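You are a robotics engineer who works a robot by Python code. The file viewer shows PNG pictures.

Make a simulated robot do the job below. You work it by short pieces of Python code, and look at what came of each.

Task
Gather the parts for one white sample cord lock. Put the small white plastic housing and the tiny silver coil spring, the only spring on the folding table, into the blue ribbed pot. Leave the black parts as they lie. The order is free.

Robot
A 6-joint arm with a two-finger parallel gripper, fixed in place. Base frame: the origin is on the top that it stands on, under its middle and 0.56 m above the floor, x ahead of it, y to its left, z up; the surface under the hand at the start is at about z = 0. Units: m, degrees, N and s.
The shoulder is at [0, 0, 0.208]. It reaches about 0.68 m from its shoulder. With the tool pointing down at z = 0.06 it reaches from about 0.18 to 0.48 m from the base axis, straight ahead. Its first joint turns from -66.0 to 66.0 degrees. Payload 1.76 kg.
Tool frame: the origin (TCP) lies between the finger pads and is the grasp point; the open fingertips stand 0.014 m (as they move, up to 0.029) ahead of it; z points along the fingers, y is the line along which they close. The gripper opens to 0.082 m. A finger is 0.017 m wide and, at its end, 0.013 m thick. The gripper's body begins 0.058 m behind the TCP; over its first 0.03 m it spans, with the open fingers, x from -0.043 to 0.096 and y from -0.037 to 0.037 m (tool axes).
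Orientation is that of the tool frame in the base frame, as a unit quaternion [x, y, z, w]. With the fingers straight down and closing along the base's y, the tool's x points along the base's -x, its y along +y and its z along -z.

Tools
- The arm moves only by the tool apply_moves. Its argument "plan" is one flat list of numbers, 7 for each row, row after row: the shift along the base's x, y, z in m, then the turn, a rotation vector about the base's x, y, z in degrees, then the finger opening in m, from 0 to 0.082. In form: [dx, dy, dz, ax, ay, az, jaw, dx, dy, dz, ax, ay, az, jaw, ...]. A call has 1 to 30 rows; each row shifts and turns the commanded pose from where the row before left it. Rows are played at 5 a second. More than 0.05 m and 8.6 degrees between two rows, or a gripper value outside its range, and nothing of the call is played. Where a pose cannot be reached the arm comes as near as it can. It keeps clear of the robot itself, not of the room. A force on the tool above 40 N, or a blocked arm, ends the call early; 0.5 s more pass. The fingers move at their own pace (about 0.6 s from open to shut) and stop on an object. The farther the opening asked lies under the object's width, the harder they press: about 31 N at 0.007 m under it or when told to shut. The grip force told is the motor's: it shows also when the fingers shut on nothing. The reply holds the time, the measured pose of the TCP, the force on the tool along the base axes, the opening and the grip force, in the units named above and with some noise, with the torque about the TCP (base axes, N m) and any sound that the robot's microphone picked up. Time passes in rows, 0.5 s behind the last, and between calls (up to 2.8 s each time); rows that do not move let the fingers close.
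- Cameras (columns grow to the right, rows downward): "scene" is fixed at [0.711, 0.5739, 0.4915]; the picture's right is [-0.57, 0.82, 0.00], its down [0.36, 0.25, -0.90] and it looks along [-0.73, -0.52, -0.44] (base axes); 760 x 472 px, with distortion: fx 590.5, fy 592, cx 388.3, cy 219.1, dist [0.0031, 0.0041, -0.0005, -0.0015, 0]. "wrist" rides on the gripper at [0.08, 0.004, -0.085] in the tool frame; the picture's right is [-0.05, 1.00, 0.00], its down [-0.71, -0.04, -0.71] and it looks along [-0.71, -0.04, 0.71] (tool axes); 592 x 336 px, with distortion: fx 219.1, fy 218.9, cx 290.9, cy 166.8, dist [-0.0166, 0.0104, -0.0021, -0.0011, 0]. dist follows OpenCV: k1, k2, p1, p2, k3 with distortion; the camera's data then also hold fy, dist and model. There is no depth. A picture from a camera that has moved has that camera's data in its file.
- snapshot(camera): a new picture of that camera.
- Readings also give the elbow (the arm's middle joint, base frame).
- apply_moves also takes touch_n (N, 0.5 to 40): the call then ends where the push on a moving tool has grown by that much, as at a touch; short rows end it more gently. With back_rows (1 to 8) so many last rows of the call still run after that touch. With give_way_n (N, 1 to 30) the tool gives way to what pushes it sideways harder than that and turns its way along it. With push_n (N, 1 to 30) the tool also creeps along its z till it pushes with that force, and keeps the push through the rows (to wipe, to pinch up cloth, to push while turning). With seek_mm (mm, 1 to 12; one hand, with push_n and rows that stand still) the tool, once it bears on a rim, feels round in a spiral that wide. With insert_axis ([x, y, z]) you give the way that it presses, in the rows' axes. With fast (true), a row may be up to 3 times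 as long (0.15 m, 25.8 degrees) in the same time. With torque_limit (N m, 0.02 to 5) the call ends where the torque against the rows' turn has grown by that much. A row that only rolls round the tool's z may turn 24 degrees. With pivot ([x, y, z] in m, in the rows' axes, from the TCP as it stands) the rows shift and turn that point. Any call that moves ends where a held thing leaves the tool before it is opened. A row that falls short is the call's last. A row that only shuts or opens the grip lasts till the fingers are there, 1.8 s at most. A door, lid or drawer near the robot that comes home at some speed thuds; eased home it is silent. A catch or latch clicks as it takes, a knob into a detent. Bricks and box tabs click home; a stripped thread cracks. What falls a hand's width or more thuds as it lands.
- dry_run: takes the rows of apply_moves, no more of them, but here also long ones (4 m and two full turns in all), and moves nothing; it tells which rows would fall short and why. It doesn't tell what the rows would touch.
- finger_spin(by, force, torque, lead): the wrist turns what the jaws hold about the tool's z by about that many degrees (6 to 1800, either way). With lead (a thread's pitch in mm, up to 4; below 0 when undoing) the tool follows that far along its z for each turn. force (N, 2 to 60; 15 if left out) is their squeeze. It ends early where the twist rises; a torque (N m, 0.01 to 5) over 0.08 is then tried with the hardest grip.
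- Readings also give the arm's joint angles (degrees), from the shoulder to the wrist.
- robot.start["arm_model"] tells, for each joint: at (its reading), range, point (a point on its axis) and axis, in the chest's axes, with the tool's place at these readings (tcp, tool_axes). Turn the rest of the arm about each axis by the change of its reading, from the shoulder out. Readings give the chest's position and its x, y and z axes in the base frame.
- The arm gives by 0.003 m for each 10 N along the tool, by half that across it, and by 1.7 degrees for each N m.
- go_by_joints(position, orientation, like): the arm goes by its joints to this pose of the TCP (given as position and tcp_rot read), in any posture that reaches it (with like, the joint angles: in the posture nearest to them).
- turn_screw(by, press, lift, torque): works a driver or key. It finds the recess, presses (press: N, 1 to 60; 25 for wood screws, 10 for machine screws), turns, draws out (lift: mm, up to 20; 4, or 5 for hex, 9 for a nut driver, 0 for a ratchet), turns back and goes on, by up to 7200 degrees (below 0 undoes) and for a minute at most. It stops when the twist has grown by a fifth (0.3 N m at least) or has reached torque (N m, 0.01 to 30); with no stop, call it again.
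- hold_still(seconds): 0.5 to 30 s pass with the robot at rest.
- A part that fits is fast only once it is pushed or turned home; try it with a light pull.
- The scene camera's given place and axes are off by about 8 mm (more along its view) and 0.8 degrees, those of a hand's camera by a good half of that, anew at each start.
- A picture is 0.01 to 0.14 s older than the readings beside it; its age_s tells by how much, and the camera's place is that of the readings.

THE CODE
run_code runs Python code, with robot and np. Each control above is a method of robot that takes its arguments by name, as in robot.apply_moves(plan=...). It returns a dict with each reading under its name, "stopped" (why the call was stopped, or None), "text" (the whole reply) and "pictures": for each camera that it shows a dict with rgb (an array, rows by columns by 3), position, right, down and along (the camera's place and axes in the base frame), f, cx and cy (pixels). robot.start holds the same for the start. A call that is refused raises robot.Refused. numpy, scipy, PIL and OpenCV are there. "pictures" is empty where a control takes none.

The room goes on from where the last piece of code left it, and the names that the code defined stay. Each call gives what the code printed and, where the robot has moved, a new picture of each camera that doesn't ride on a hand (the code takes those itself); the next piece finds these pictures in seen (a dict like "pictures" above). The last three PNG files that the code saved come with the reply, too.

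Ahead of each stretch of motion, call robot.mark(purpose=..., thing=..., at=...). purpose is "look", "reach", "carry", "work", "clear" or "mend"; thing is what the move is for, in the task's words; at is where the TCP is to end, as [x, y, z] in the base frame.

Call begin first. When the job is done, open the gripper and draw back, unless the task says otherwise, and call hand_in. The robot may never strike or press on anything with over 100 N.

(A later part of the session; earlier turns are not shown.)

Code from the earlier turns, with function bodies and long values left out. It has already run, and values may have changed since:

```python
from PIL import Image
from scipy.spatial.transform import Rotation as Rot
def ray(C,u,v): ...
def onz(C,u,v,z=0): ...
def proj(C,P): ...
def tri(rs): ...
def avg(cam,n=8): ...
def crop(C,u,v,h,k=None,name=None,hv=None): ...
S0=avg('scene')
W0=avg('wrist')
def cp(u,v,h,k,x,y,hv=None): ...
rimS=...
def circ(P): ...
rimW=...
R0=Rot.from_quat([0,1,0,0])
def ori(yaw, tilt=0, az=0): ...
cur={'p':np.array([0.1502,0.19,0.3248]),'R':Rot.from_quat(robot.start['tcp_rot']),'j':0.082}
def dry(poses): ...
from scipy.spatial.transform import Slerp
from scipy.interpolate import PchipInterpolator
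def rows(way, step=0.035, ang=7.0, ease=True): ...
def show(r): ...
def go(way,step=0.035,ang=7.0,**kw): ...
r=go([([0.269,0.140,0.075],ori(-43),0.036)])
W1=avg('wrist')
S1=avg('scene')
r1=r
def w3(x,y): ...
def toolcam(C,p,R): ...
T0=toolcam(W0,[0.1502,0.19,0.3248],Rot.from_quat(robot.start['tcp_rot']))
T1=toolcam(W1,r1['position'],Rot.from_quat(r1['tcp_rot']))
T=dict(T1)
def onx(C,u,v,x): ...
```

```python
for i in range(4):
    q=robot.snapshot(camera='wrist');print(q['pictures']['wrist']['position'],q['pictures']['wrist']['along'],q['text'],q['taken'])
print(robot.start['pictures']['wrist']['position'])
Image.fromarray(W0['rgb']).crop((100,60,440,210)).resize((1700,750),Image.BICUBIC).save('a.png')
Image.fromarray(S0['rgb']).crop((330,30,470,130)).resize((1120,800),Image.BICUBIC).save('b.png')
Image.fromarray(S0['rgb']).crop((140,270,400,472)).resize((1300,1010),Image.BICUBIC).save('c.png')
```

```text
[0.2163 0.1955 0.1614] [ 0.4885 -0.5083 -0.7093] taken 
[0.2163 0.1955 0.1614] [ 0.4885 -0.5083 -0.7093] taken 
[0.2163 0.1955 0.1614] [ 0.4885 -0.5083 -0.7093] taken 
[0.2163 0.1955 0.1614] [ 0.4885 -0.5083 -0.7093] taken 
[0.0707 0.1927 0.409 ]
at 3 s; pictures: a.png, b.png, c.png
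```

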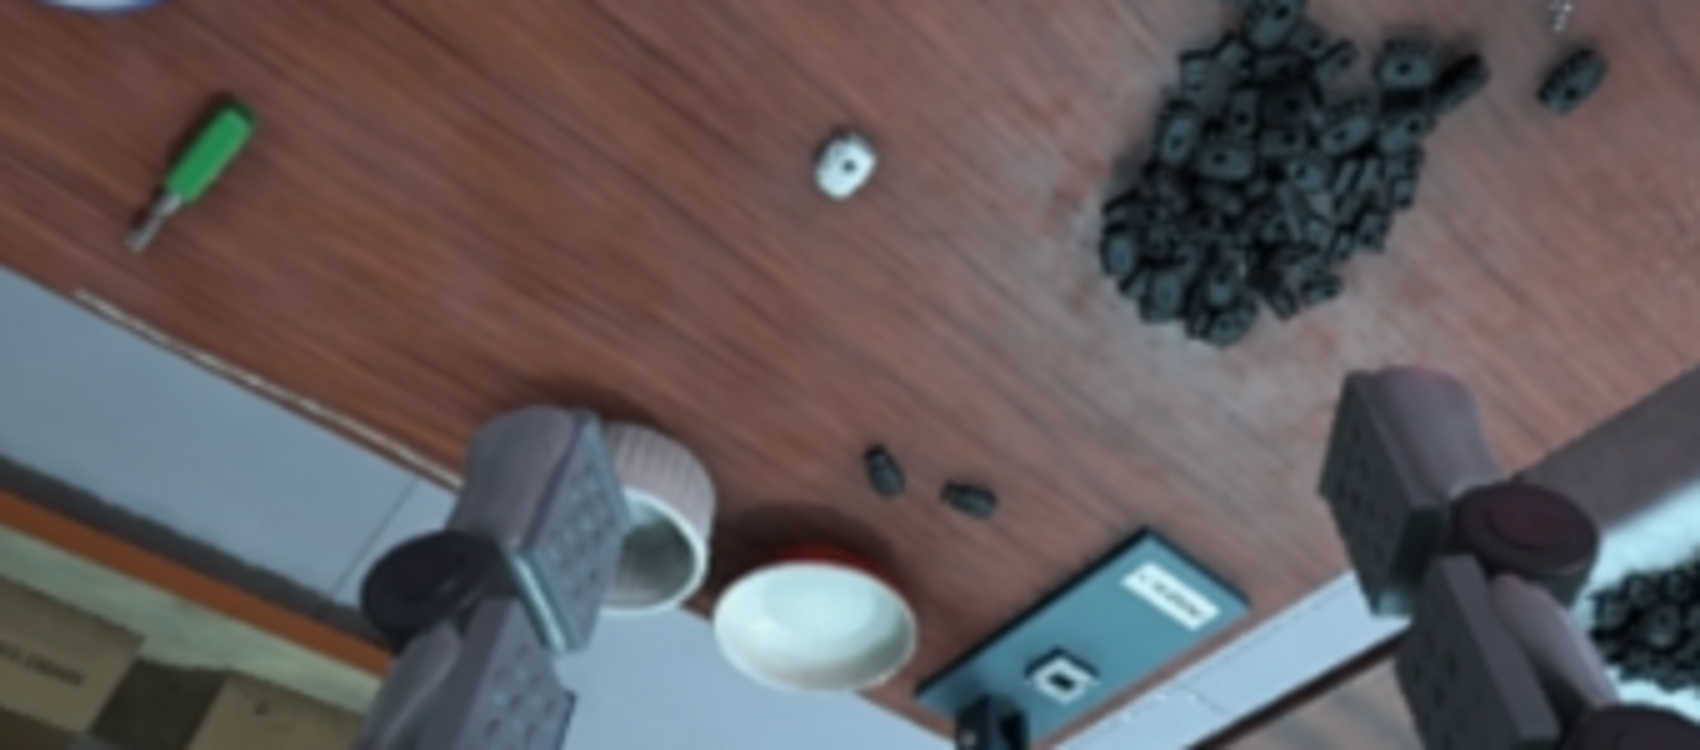

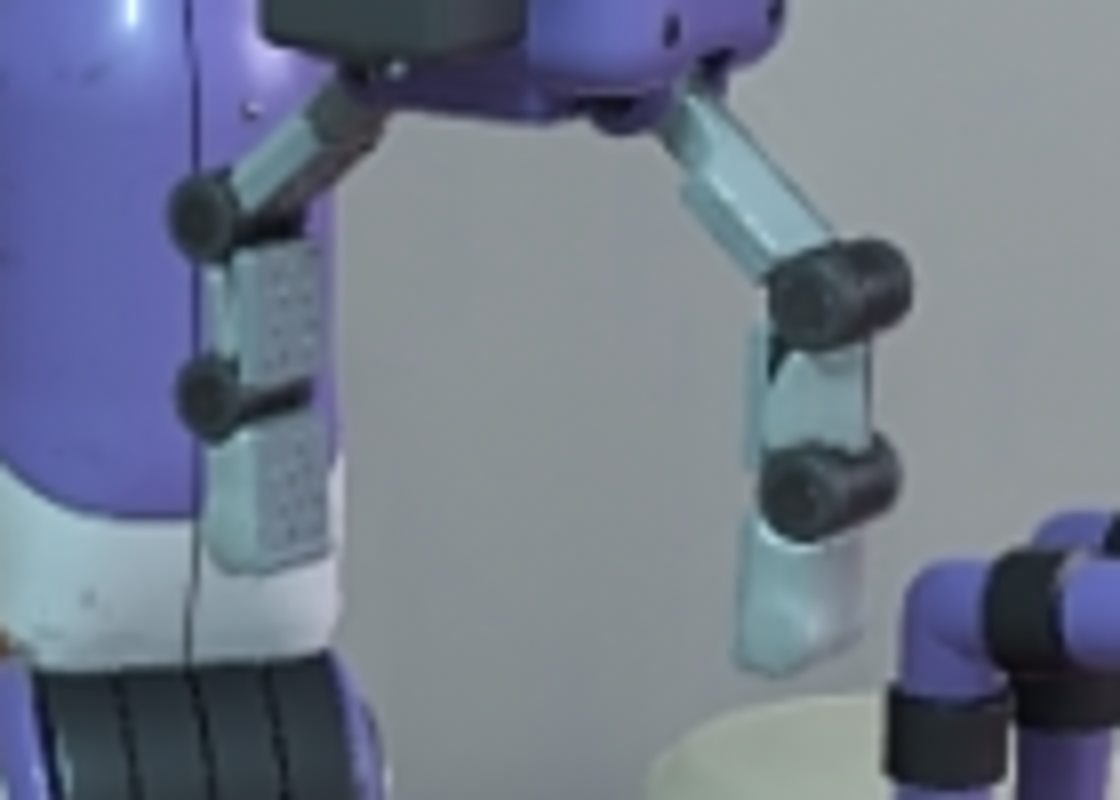

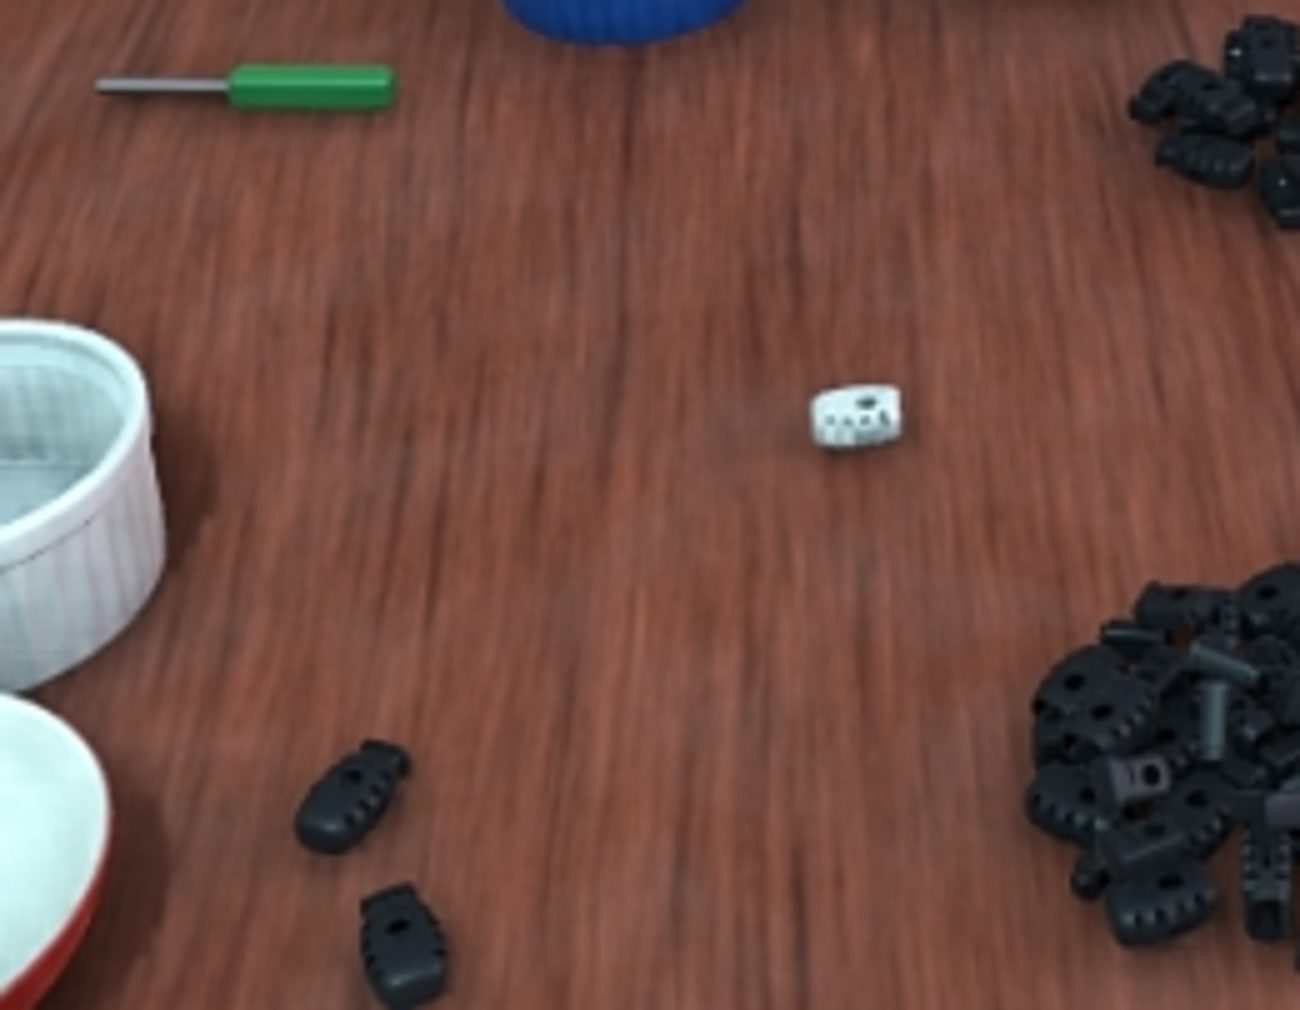

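```python
from scipy.optimize import least_squares
def cq(x0,y0,k,x,y): return (x0+(x+.5)/k-.5,y0+(y+.5)/k-.5)
Mtc=np.stack([T0['right']+T1['right'],T0['down']+T1['down'],T0['along']+T1['along']],1)/2
Rtc=Rot.from_matrix(Mtc);ptc=np.array([0.0797,0.0037,-0.085])
def camR(C): return Rot.from_matrix(np.stack([C['right'],C['down'],C['along']],1))
def toolpose(C):
    R=camR(C)*Rtc.inv();return C['position']-R.apply(ptc),R
def fix(C,e):
    R=camR(C);D=dict(C);D['position']=C['position']+R.apply(e[:3]);M=(R*Rot.from_rotvec(e[3:6])).as_matrix()
    D['right'],D['down'],D['along']=M.T;return D
print(toolpose(W0)[0],toolpose(W1)[0])
views={'W0':W0,'W1':W1}
a0=lambda x,y:cq(100,60,5,x,y); c0=lambda x,y:cq(140,270,5,x,y)
feat={
 'hole':(0.009,0.001,{'S':cp(311,353,20,20,446,350),'W0':cp(269,92,16,25,420,432),'W1':cp(293,130,70,8,558,198,60)}),
 'hous':(0.0045,0.001,{'S':cp(311,353,20,20,403,402),'W0':cp(269,92,16,25,398,428),'W1':cp(293,130,70,8,560,203,60)}),
 'b1':(0.0045,0.001,{'S':c0(352,797),'W0':a0(884,470),'W1':w3(1184,568)}),
 'b2':(0.0045,0.001,{'S':c0(404,946),'W0':a0(970,498),'W1':w3(1321,539)}),
 'green':(0.006,0.002,{'S':c0(312,87),'W0':a0(210,152),'W1':w3(441,642)}),
 'tip':(0.006,0.002,{'S':c0(97,86),'W0':a0(133,250),'W1':w3(483,718)}),
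 'blkhole':(0.009,0.001,{'S':cp(511,428,30,15,443,597),'W0':cp(410,62,28,16,517,715)}),
 'spring':(0.0023,0.001,{'S':cp(511,428,30,15,460,368),'W0':cp(410,62,28,16,477,450)}),
 'plhole':(0.006,0.001,{'S':cq(280,260,5,1050,640),'W0':cp(410,62,28,16,180,160)}),
}
# finger tip corners: (view for tool pose, cam, opening, tip key, sx, sy, pixel)
b0=lambda x,y:cq(330,30,8,x,y); f1=lambda x,y:cp(293,130,70,8,x,y,60)
tips=[('W0','S',0.0815,0,-1,-1,b0(258,572)),('W0','S',0.0815,0,1,-1,b0(331,556)),('W0','S',0.0815,0,-1,1,b0(734,668)),
 ('W0','W',0.0815,0,1,-1,a0(597,412)),('W0','W',0.0815,0,1,1,a0(1345,372)),('W0','W',0.0815,0,-1,1,a0(1318,488)),('W0','W',0.0815,0,-1,-1,a0(630,520)),
 ('W1','W',0.0356,1,1,-1,f1(313,444)),('W1','W',0.0356,1,-1,-1,f1(346,618)),('W1','W',0.0356,1,1,1,f1(800,420)),('W1','W',0.0356,1,-1,1,f1(793,598))]
tipz0=[0.014,0.027,0.0285];tipzs=[0.0005,0.002,0.001]
def solve():
    names=list(feat);vn=list(views)
    def unpack(x):
        es,ew,tz,hw=x[:6],x[6:12],x[12:15],x[15]
        dv=x[16:16+6*len(vn)].reshape(-1,6);X=x[16+6*len(vn):].reshape(-1,3)
        return es,ew,tz,hw,dv,X
    def res(x):
        es,ew,tz,hw,dv,X=unpack(x)
        Cs={'S':fix(S0,es)};V={}
        for i,k in enumerate(vn): V[k]=fix(views[k],dv[i]);Cs[k]=fix(V[k],ew)
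        o=list(es[:3]/0.007)+list(es[3:]/0.012)+list(ew[:3]/0.004)+list(ew[3:]/0.007)+list((tz-tipz0)/tipzs)+[(hw-0.0085)/0.0005]+list((dv[:,:3]/0.0006).ravel())+list((dv[:,3:]/0.002).ravel())
        for n,P in zip(names,X):
            z,sz,ob=feat[n];o.append((P[2]-z)/sz)
            for k,uv in ob.items(): o+=list((proj(Cs[k],P)[0]-uv)/0.5)
        for v,c,op,ti,sx,sy,uv in tips:
            p,R=toolpose(V[v]);P=p+R.apply([sx*hw,sy*op/2,tz[ti]])
            o+=list((proj(Cs['S' if c=='S' else v],P)[0]-uv)/0.7)
        return np.array(o)
    X0=[]
    for n in names:
        z,sz,ob=feat[n];k=list(ob)[0];X0+=list(onz(S0 if k=='S' else views[k],*ob[k],z))
    s=least_squares(res,np.r_[np.zeros(12),tipz0,0.0085,np.zeros(6*len(vn)),X0],x_scale=0.001,loss='soft_l1')
    es,ew,tz,hw,dv,X=unpack(s.x)
    print('cost',s.cost,len(s.fun),'max',np.abs(s.fun).max());print('es',es,'ew',ew,'tz',tz,hw)
    for n,P in zip(names,X):print(n,P)
    return es,ew,dict(zip(names,X))
es,ew,X=solve()
for z in [0.04,0.045,0.05]: print(z,circ([onz(fix(W0,ew),*p,z) for p in rimW]),circ([onz(fix(S0,es),*p,z) for p in rimS]))
```

```text
[0.1504 0.1892 0.324 ] [0.2718 0.1386 0.0761]
cost 8.664010286335374 107 max 1.5980857283396837
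es [ 0.0012  0.0013  0.0007  0.0094 -0.0021 -0.0033] ew [-0.0013 -0.0051  0.0019 -0.0094  0.0037  0.0112] tz [0.014  0.0276 0.0285] 0.008372007256776521
hole [0.2667 0.1435 0.0092]
hous [0.2687 0.1417 0.005 ]
b1 [0.4285 0.1395 0.0044]
b2 [0.4492 0.1809 0.0046]
green [ 0.2471 -0.0985  0.0053]
tip [ 0.2851 -0.1514  0.0065]
blkhole [0.2549 0.413  0.009 ]
spring [0.2273 0.4023 0.0023]
plhole [0.1946 0.3593 0.0058]
0.04 (array([ 0.139 , -0.0772]), np.float64(0.042497042879981246), np.float64(0.0005663145662916823)) (array([ 0.13 , -0.083]), np.float64(0.04306377371998273), np.float64(0.0004965750706561185))
0.045 (array([ 0.138 , -0.0735]), np.float64(0.04191333821108407), np.float64(0.0005585361319817294)) (array([ 0.1364, -0.0757]), np.float64(0.04258528381769661), np.float64(0.0004910575291935588))
0.05 (array([ 0.1371, -0.0698]), np.float64(0.041329633542187515), np.float64(0.0005507576976717956)) (array([ 0.1429, -0.0684]), np.float64(0.04210679391541037), np.float64(0.000485539987730939))
at 3 s; pictures: none, as the robot has not moved
```

```python
robot.mark(purpose='reach',thing='small white plastic housing',at=[0.2687,0.1417,0.0305])
r=go([([0.2675,0.1425,0.030],ori(-43),0.036)],step=0.012,touch_n=4)
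W2=avg('wrist');S2=avg('scene');print(toolpose(W2)[0])
crop(W2,293,130,70,8,'a.png',60);crop(S2,308,340,45,10,'b.png')
```

```text
time: 5.0
position: [0.268, 0.1417, 0.0305]
tcp_rot: [0.365, 0.931, 0.0, -0.001]
wrist_force: [0.0, 0.3, 0.7]
torque: [0.0, 0.02, 0.03]
grip_width: 0.0354
grip_force: 0.1
joint angles: [-27.9, 27.2, 0.0, 113.6, -0.1, 39.3, 70.7]
elbow: [0.1144, 0.0603, 0.4052]
joints allow a turn about the tool's z of: [100.0, -240.0]
chest position: [0.0004, 0.0, 0.2085]
chest axes: [[1.0, 0.0, 0.0], [0.0, 1.0, 0.0], [0.0, 0.0, 1.0]]
[0.2685 0.1424 0.0288]
at 5 s; pictures: scene, a.png, b.png
```

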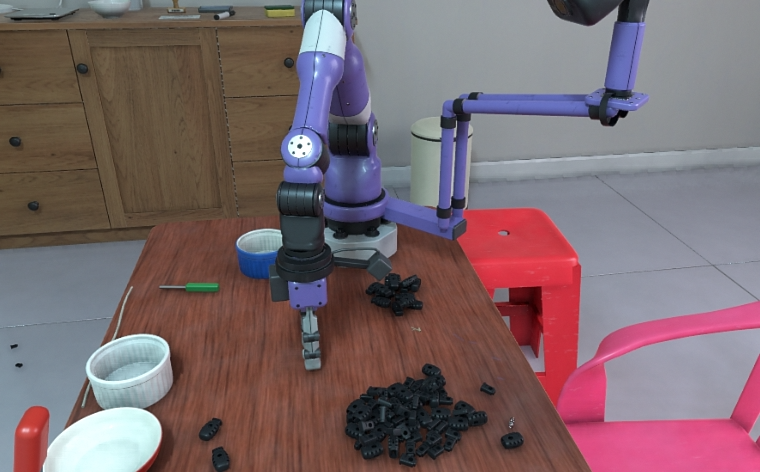

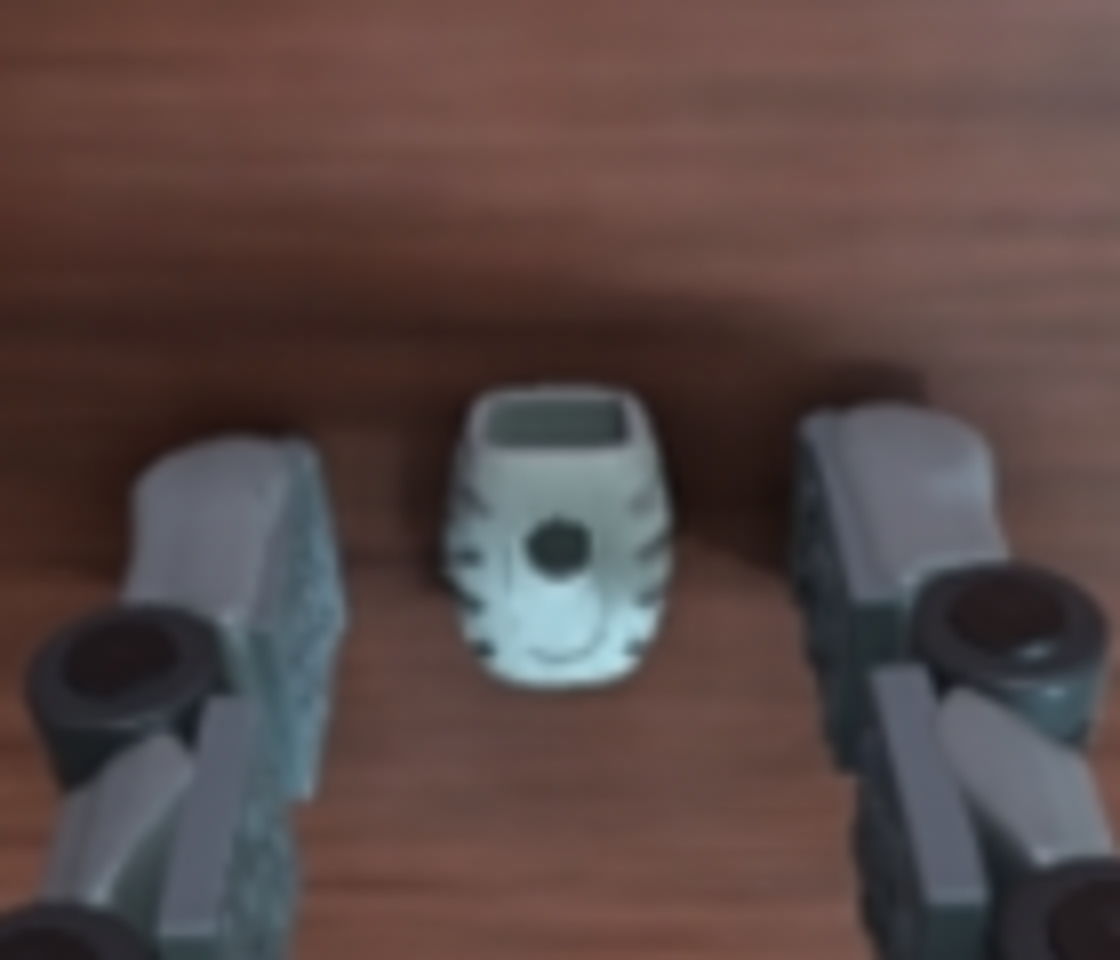

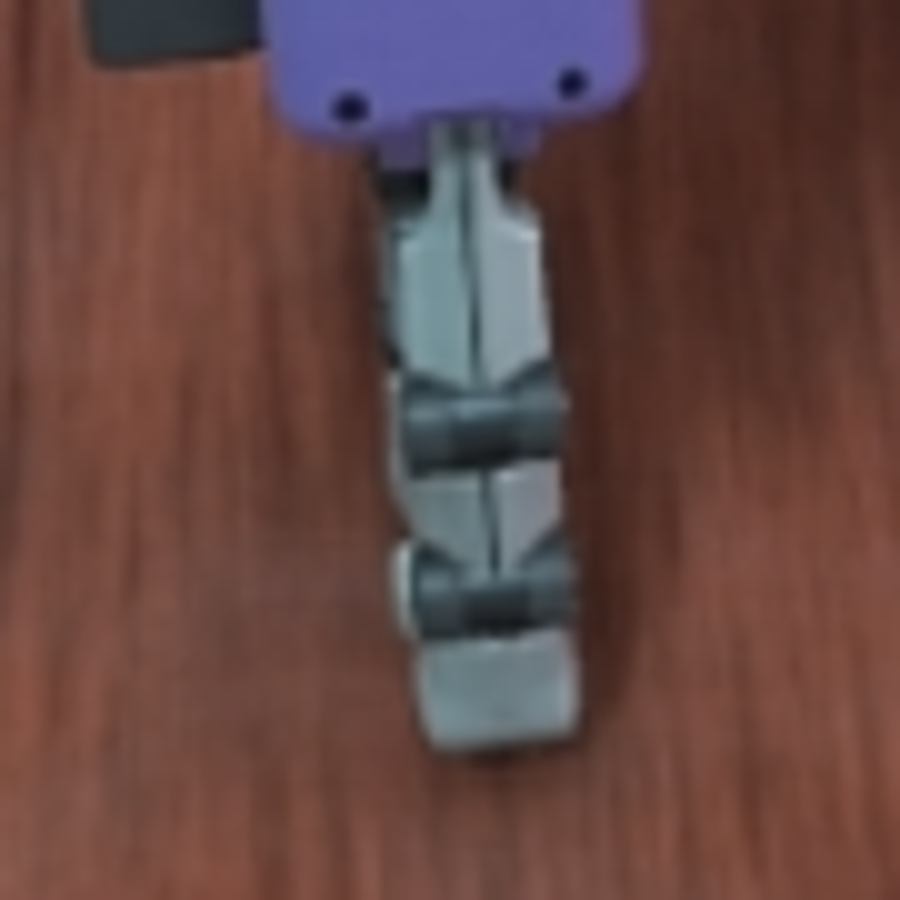

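```python
def jaw(j,n=1,**kw):
    r=robot.apply_moves(plan=[0,0,0,0,0,0,j]*n,**kw);cur['j']=j;show(r);return r
r=jaw(0.0125)
W3=avg('wrist',4);print(toolpose(W3)[0])
crop(W3,293,130,70,8,'a.png',60)
way=[([0.262,0.130,0.075],ori(-40,1,151),0.0125),([0.205,0.0,0.115],ori(-12,8,151),0.0125),([0.160,-0.082,0.10],ori(10,13,151),0.0125)]
print(robot.dry_run(plan=[float(x) for x in rows(way+[([0.146,-0.088,0.038],ori(10,13,151),0.0125)]).ravel()])['text'])
```

```text
time: 5.7
position: [0.2681, 0.1417, 0.0305]
tcp_rot: [0.368, 0.93, -0.001, -0.002]
wrist_force: [-0.4, -0.8, 0.0]
mean force: [-0.09, 0.32, -0.2]
torque: [-0.03, 0.05, 0.01]
grip_width: 0.0168
grip_force: 10.6
joint angles: [-27.9, 27.2, 0.0, 113.6, -0.1, 39.3, 71.1]
elbow: [0.1144, 0.0603, 0.4052]
joints allow a turn about the tool's z of: [100.0, -240.0]
chest position: [0.0004, 0.0, 0.2085]
chest axes: [[1.0, 0.0, 0.0], [0.0, 1.0, 0.0], [0.0, 0.0, 1.0]]
[0.2682 0.1427 0.0285]
every row is in reach
at 6 s; pictures: scene, a.png
```

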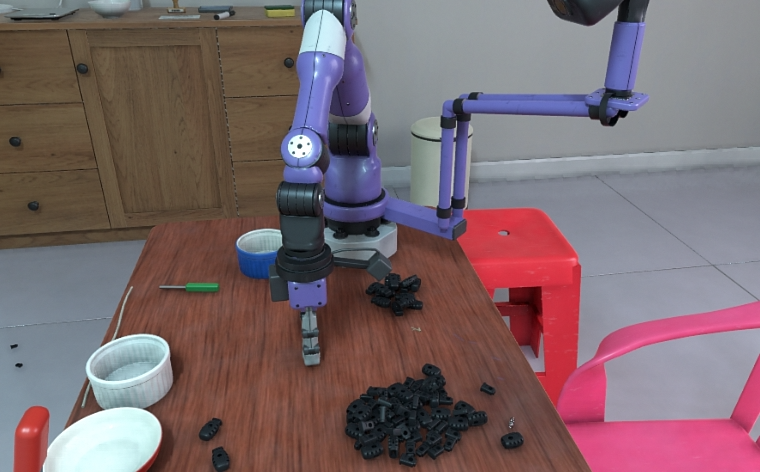

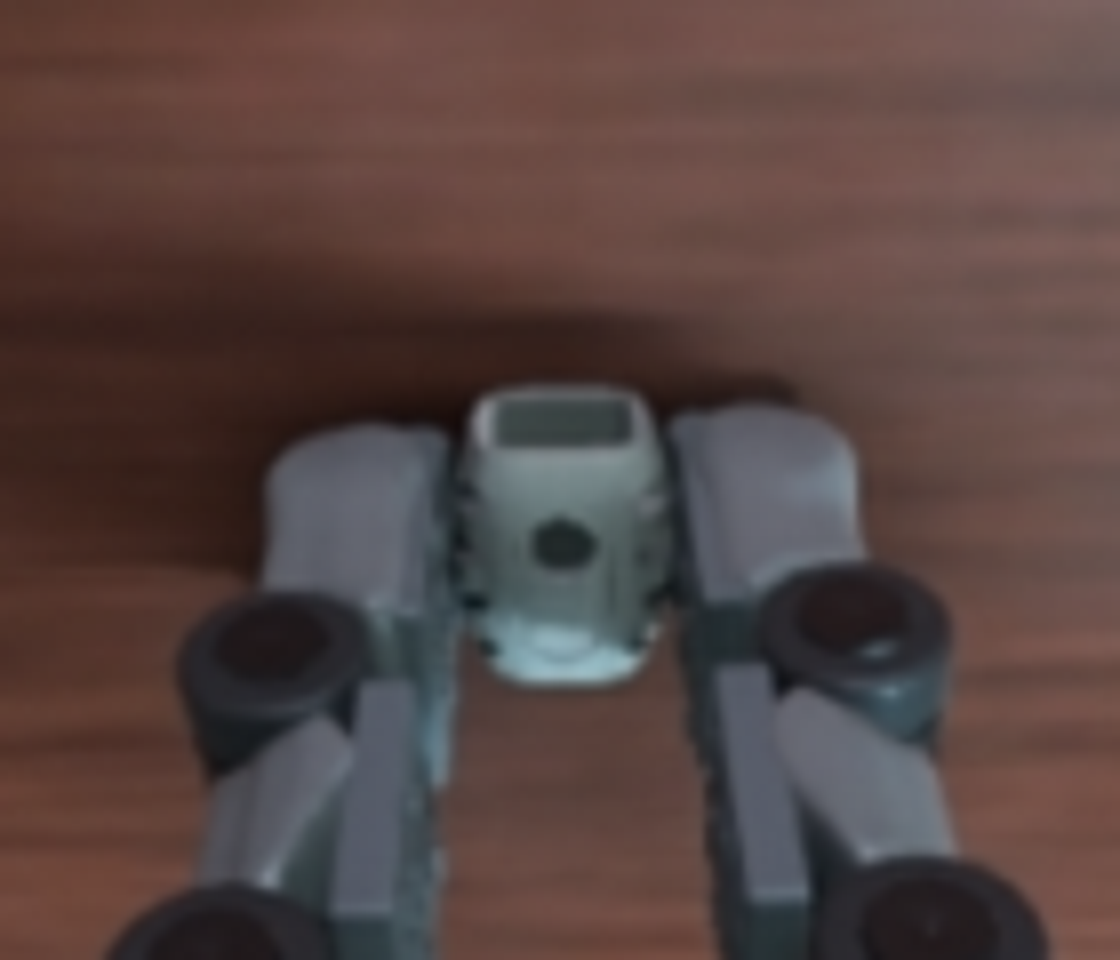

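```python
Rp=ori(-3,15,155);zt=Rp.apply([0,0,1])
tipH=np.array([0.126,-0.070,0.009]);endH=tipH-zt*0.0285;overH=endH-zt*0.058
print(endH,overH)
way=[([0.264,0.134,0.07],ori(-41,1,155),0.0125),([0.205,0.01,0.112],ori(-18,9,155),0.0125),(overH-zt*0.012+[0.003,0.008,0],Rp,0.0125),(overH,Rp,0.0125)]
d=robot.dry_run(plan=[float(x) for x in rows(way+[(endH+zt*0.003,Rp,0.0125)]).ravel()])['text'];print(d)
if 'every row' in d:
    robot.mark(purpose='carry',thing='small white plastic housing',at=[float(x) for x in endH])
    r=go(way,step=0.03)
    W4=avg('wrist',4);S4=avg('scene',4);print(toolpose(W4)[0])
    Image.fromarray(W4['rgb']).resize((1776,1008),Image.BICUBIC).save('w.png');crop(S4,290,210,90,5,'b.png')
```

```text
[ 0.1327 -0.0731  0.0365] [ 0.1463 -0.0795  0.0926]
every row is in reach
time: 8.7
position: [0.1474, -0.0792, 0.0933]
tcp_rot: [0.026, 0.991, 0.051, -0.121]
wrist_force: [0.4, 0.6, 0.7]
torque: [-0.02, 0.01, 0.04]
grip_width: 0.0168
grip_force: 14.8
joint angles: [26.8, -0.5, 0.0, 135.1, 1.3, 60.4, -24.9]
elbow: [0.0194, -0.0127, 0.4379]
joints allow a turn about the tool's z of: [190.0, -140.0]
chest position: [0.0004, 0.0, 0.2085]
chest axes: [[1.0, 0.0, 0.0], [0.0, 1.0, 0.0], [0.0, 0.0, 1.0]]
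[ 0.1474 -0.0789  0.0928]
at 9 s; pictures: scene, w.png, b.png
```

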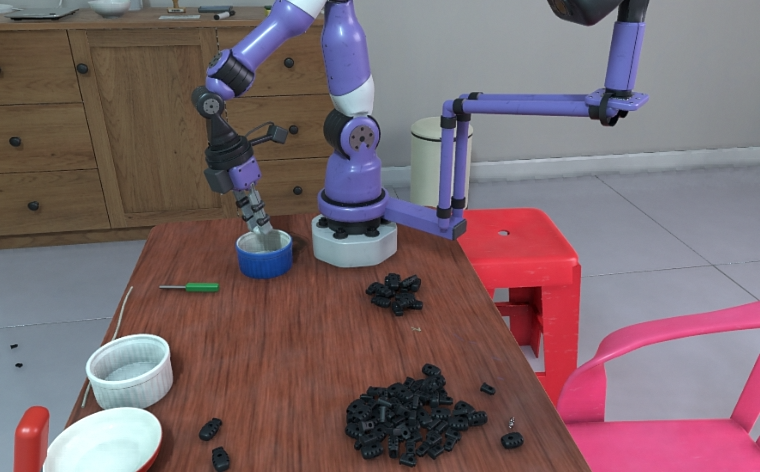

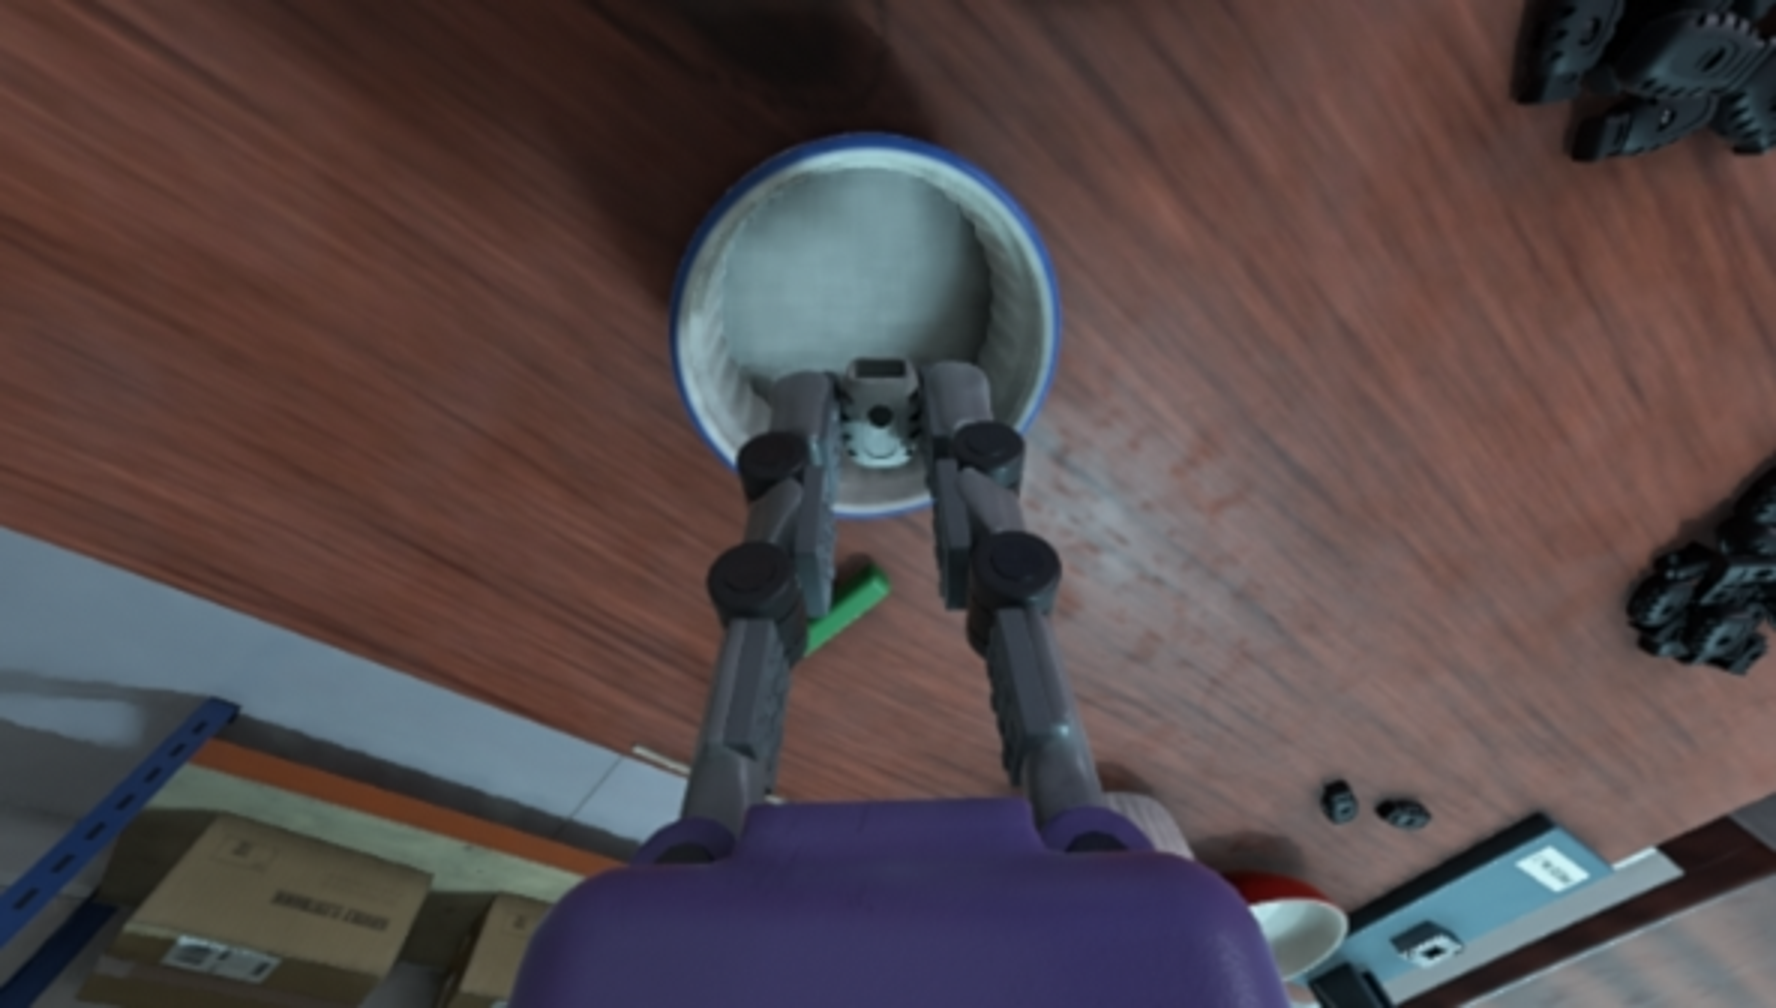

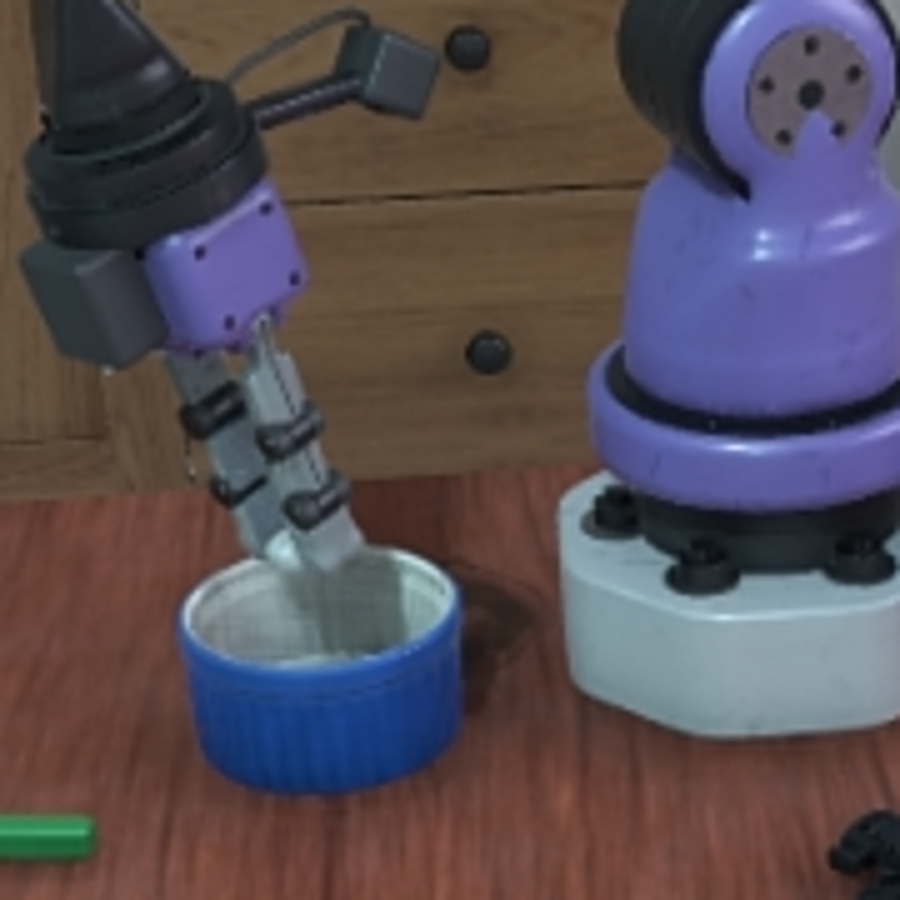

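```python
C=fix(W4,ew)
rim4=[w3(*p) for p in [(678,330),(700,250),(760,180),(860,147),(950,165),(1020,230),(1052,320),(1035,400),(880,513),(700,425)]]
fl4=[w3(*p) for p in [(722,300),(735,235),(790,183),(860,167),(930,185),(975,230),(991,290),(982,345),(735,360)]]
for z in [0.04,0.045,0.05]: print(z,circ([onz(C,*p,z) for p in rim4]))
for z in [0,0.005,0.01]: print(z,circ([onz(C,*p,z) for p in fl4]))
```

```text
0.04 (array([ 0.1394, -0.0758]), np.float64(0.04388178610613004), np.float64(0.00023860310002637644))
0.045 (array([ 0.1377, -0.076 ]), np.float64(0.042420577497917326), np.float64(0.0002306579151412022))
0.05 (array([ 0.1359, -0.0762]), np.float64(0.04095936888970416), np.float64(0.0002227127302560273))
0 (array([ 0.1402, -0.0753]), np.float64(0.03883379537225409), np.float64(0.00042288526057602686))
0.005 (array([ 0.1388, -0.0755]), np.float64(0.03781269063212664), np.float64(0.00041176581834883994))
0.01 (array([ 0.1374, -0.0757]), np.float64(0.03679158589199904), np.float64(0.00040064637612165433))
at 9 s; pictures: none, as the robot has not moved
```

```python
endH=endH+[0,-0.0022,-0.001]
robot.mark(purpose='carry',thing='small white plastic housing',at=[float(x) for x in endH])
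r=go([(endH,Rp,0.0125)],step=0.012,touch_n=2.5)
W5=avg('wrist',4);S5=avg('scene',4);print(toolpose(W5)[0],r['stopped'])
crop(W5,293,150,120,4,'a.png',110);crop(S5,290,220,90,5,'b.png')
```

```text
time: 11.8
position: [0.1346, -0.0751, 0.0381]
tcp_rot: [0.026, 0.991, 0.05, -0.121]
wrist_force: [0.1, 0.5, 1.7]
torque: [-0.02, 0.02, -0.02]
grip_width: 0.0168
grip_force: 15.1
joint angles: [27.6, 8.8, 0.0, 141.7, 1.2, 44.4, -25.4]
elbow: [0.0514, -0.0286, 0.4314]
joints allow a turn about the tool's z of: [190.0, -140.0]
chest position: [0.0004, 0.0, 0.2085]
chest axes: [[1.0, 0.0, 0.0], [0.0, 1.0, 0.0], [0.0, 0.0, 1.0]]
stopped in row 7: the force on the tool changed by as much as was asked; the commanded pose now lies on the row's line, as far along as the tool got
[ 0.1342 -0.0744  0.0385] stopped in row 7: the force on the tool changed by as much as was asked; the commanded pose now lies on the row's line, as far along as the tool got
at 12 s; pictures: scene, a.png, b.png
```

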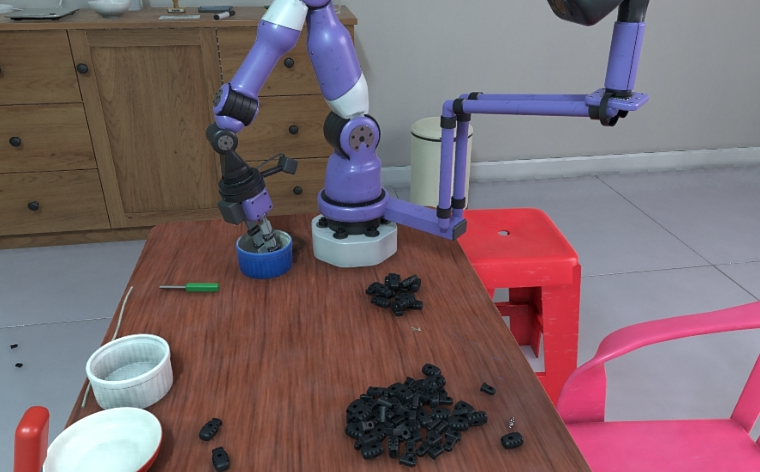

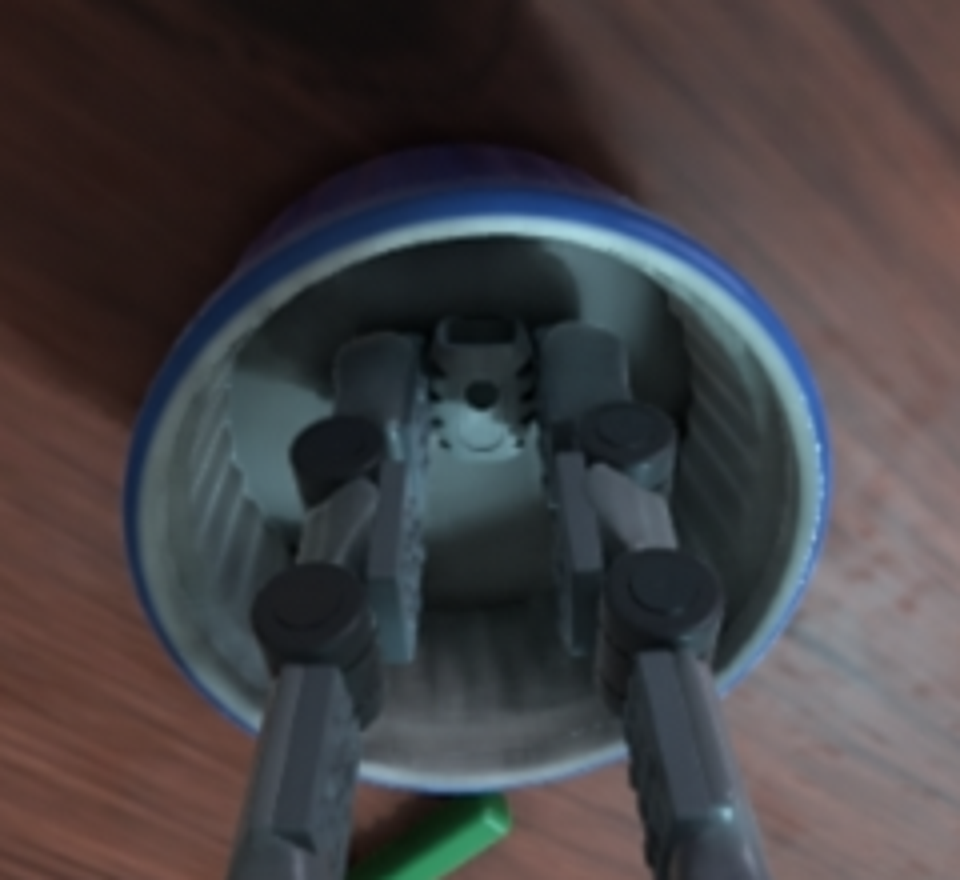

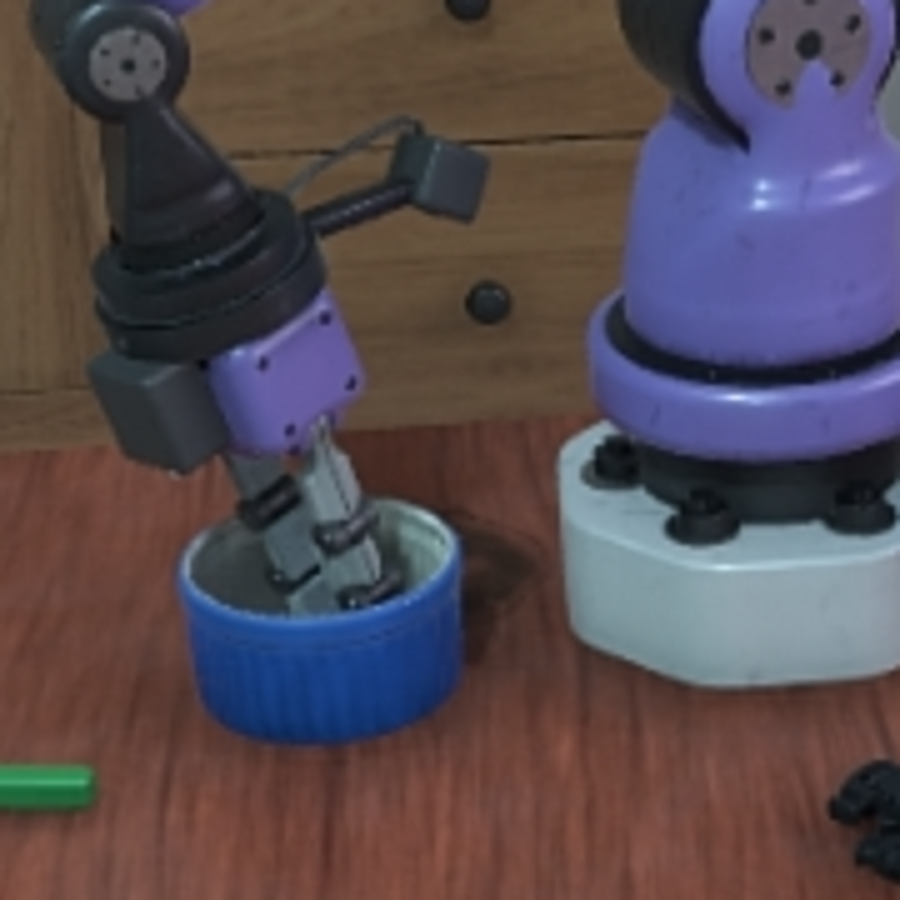

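```python
cur['R']=Rp;cur['p']=cur['p']-[0.0011,0,0]
up=cur['p']-zt*0.062
robot.mark(purpose='clear',thing='small white plastic housing',at=[float(x) for x in up])
r=jaw(0.023)
r=go([(up,Rp,0.023)],step=0.025)
W6=avg('wrist',4);crop(W6,293,115,90,5,'a.png',80)
way=[([0.205,0.03,0.125],ori(1,8,155),0.023),([0.228,0.30,0.115],ori(7,1,155),0.023),([0.2265,0.402,0.062],ori(8),0.023)]
print(robot.dry_run(plan=[float(x) for x in rows(way).ravel()])['text'],np.linalg.norm(rows(way)[:,:3],axis=1).max())
```

```text
time: 12.6
position: [0.1348, -0.0753, 0.0384]
tcp_rot: [0.026, 0.991, 0.05, -0.121]
wrist_force: [0.1, -0.8, 2.8]
mean force: [0.28, 0.16, 1.64]
torque: [-0.07, 0.02, 0.01]
grip_width: 0.0228
grip_force: 0.1
joint angles: [27.6, 8.8, 0.0, 141.7, 1.3, 44.5, -25.4]
elbow: [0.0514, -0.0286, 0.4314]
joints allow a turn about the tool's z of: [190.0, -140.0]
chest position: [0.0004, 0.0, 0.2085]
chest axes: [[1.0, 0.0, 0.0], [0.0, 1.0, 0.0], [0.0, 0.0, 1.0]]
time: 13.9
position: [0.1481, -0.0827, 0.0977]
tcp_rot: [0.026, 0.991, 0.05, -0.12]
wrist_force: [-0.5, 0.2, 0.0]
torque: [0.01, -0.01, 0.01]
grip_width: 0.0228
grip_force: 0.1
joint angles: [27.4, -0.8, 0.0, 134.1, 1.8, 61.7, -25.9]
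elbow: [0.0211, -0.0095, 0.4381]
joints allow a turn about the tool's z of: [190.0, -140.0]
chest position: [0.0004, 0.0, 0.2085]
chest axes: [[1.0, 0.0, 0.0], [0.0, 1.0, 0.0], [0.0, 0.0, 1.0]]
every row is in reach 0.034981158196603385
at 14 s; pictures: scene, a.png
```

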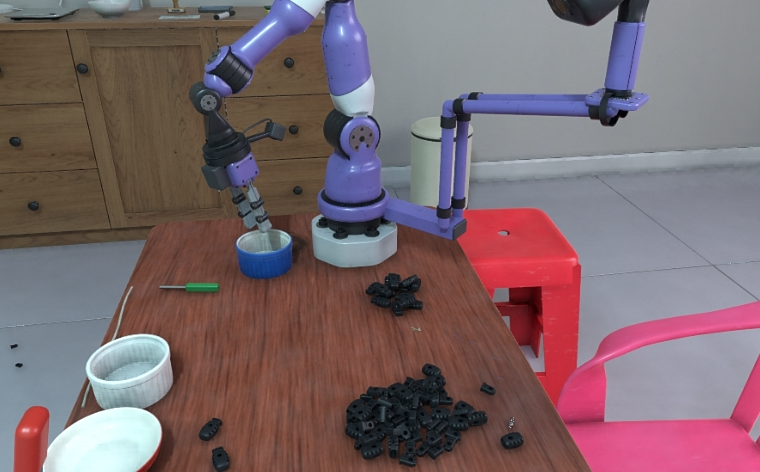

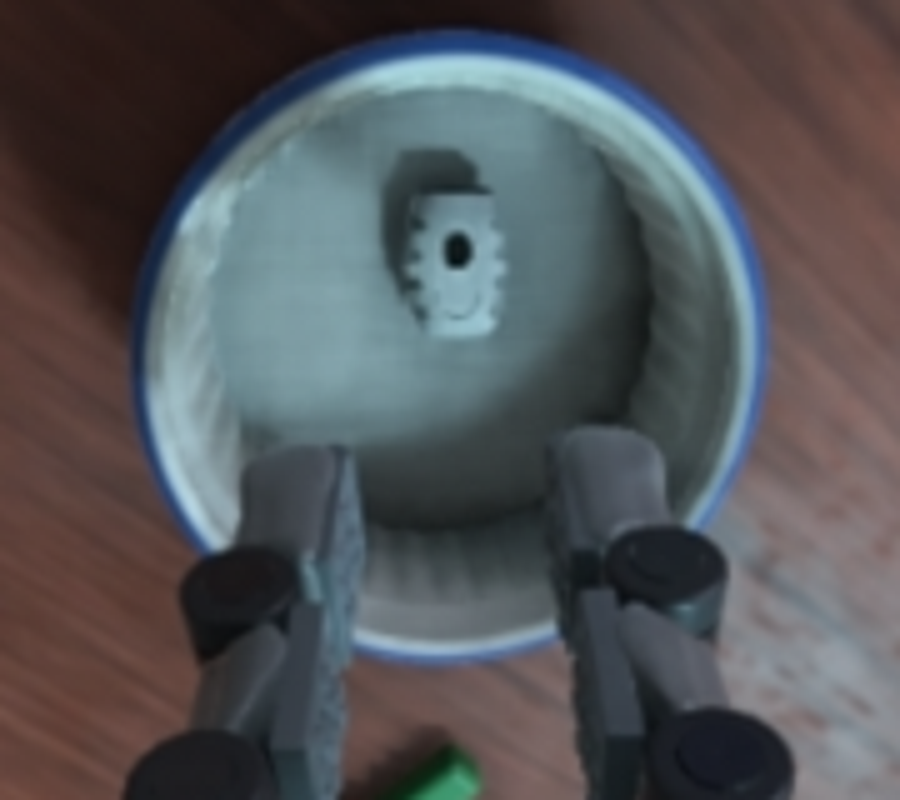

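```python
robot.mark(purpose='reach',thing='tiny silver coil spring',at=[0.2273,0.4023,0.029])
way=[([0.205,0.03,0.125],ori(1,8,155),0.019),([0.228,0.30,0.115],ori(7,1,155),0.019),([0.2265,0.402,0.058],ori(8),0.019)]
r=go(way,step=0.04)
W7=avg('wrist');S7=avg('scene');print(toolpose(W7)[0]);r7=r
Image.fromarray(W7['rgb']).resize((1776,1008),Image.BICUBIC).save('w.png');crop(W7,293,115,40,12,'a.png');crop(S7,515,410,50,9,'b.png')
```

```text
time: 17.7
position: [0.2268, 0.4009, 0.059]
tcp_rot: [-0.068, 0.998, -0.002, 0.001]
wrist_force: [-0.9, -0.4, -0.1]
torque: [0.0, -0.01, -0.01]
grip_width: 0.0187
grip_force: 0.1
joint angles: [-60.7, 61.6, 0.0, 43.9, 0.7, 74.7, 52.1]
elbow: [0.1051, 0.1871, 0.2961]
joints allow a turn about the tool's z of: [120.0, -220.0]
chest position: [0.0004, 0.0, 0.2085]
chest axes: [[1.0, 0.0, 0.0], [0.0, 1.0, 0.0], [0.0, 0.0, 1.0]]
[0.2261 0.401  0.0597]
at 18 s; pictures: scene, w.png, a.png, b.png
```

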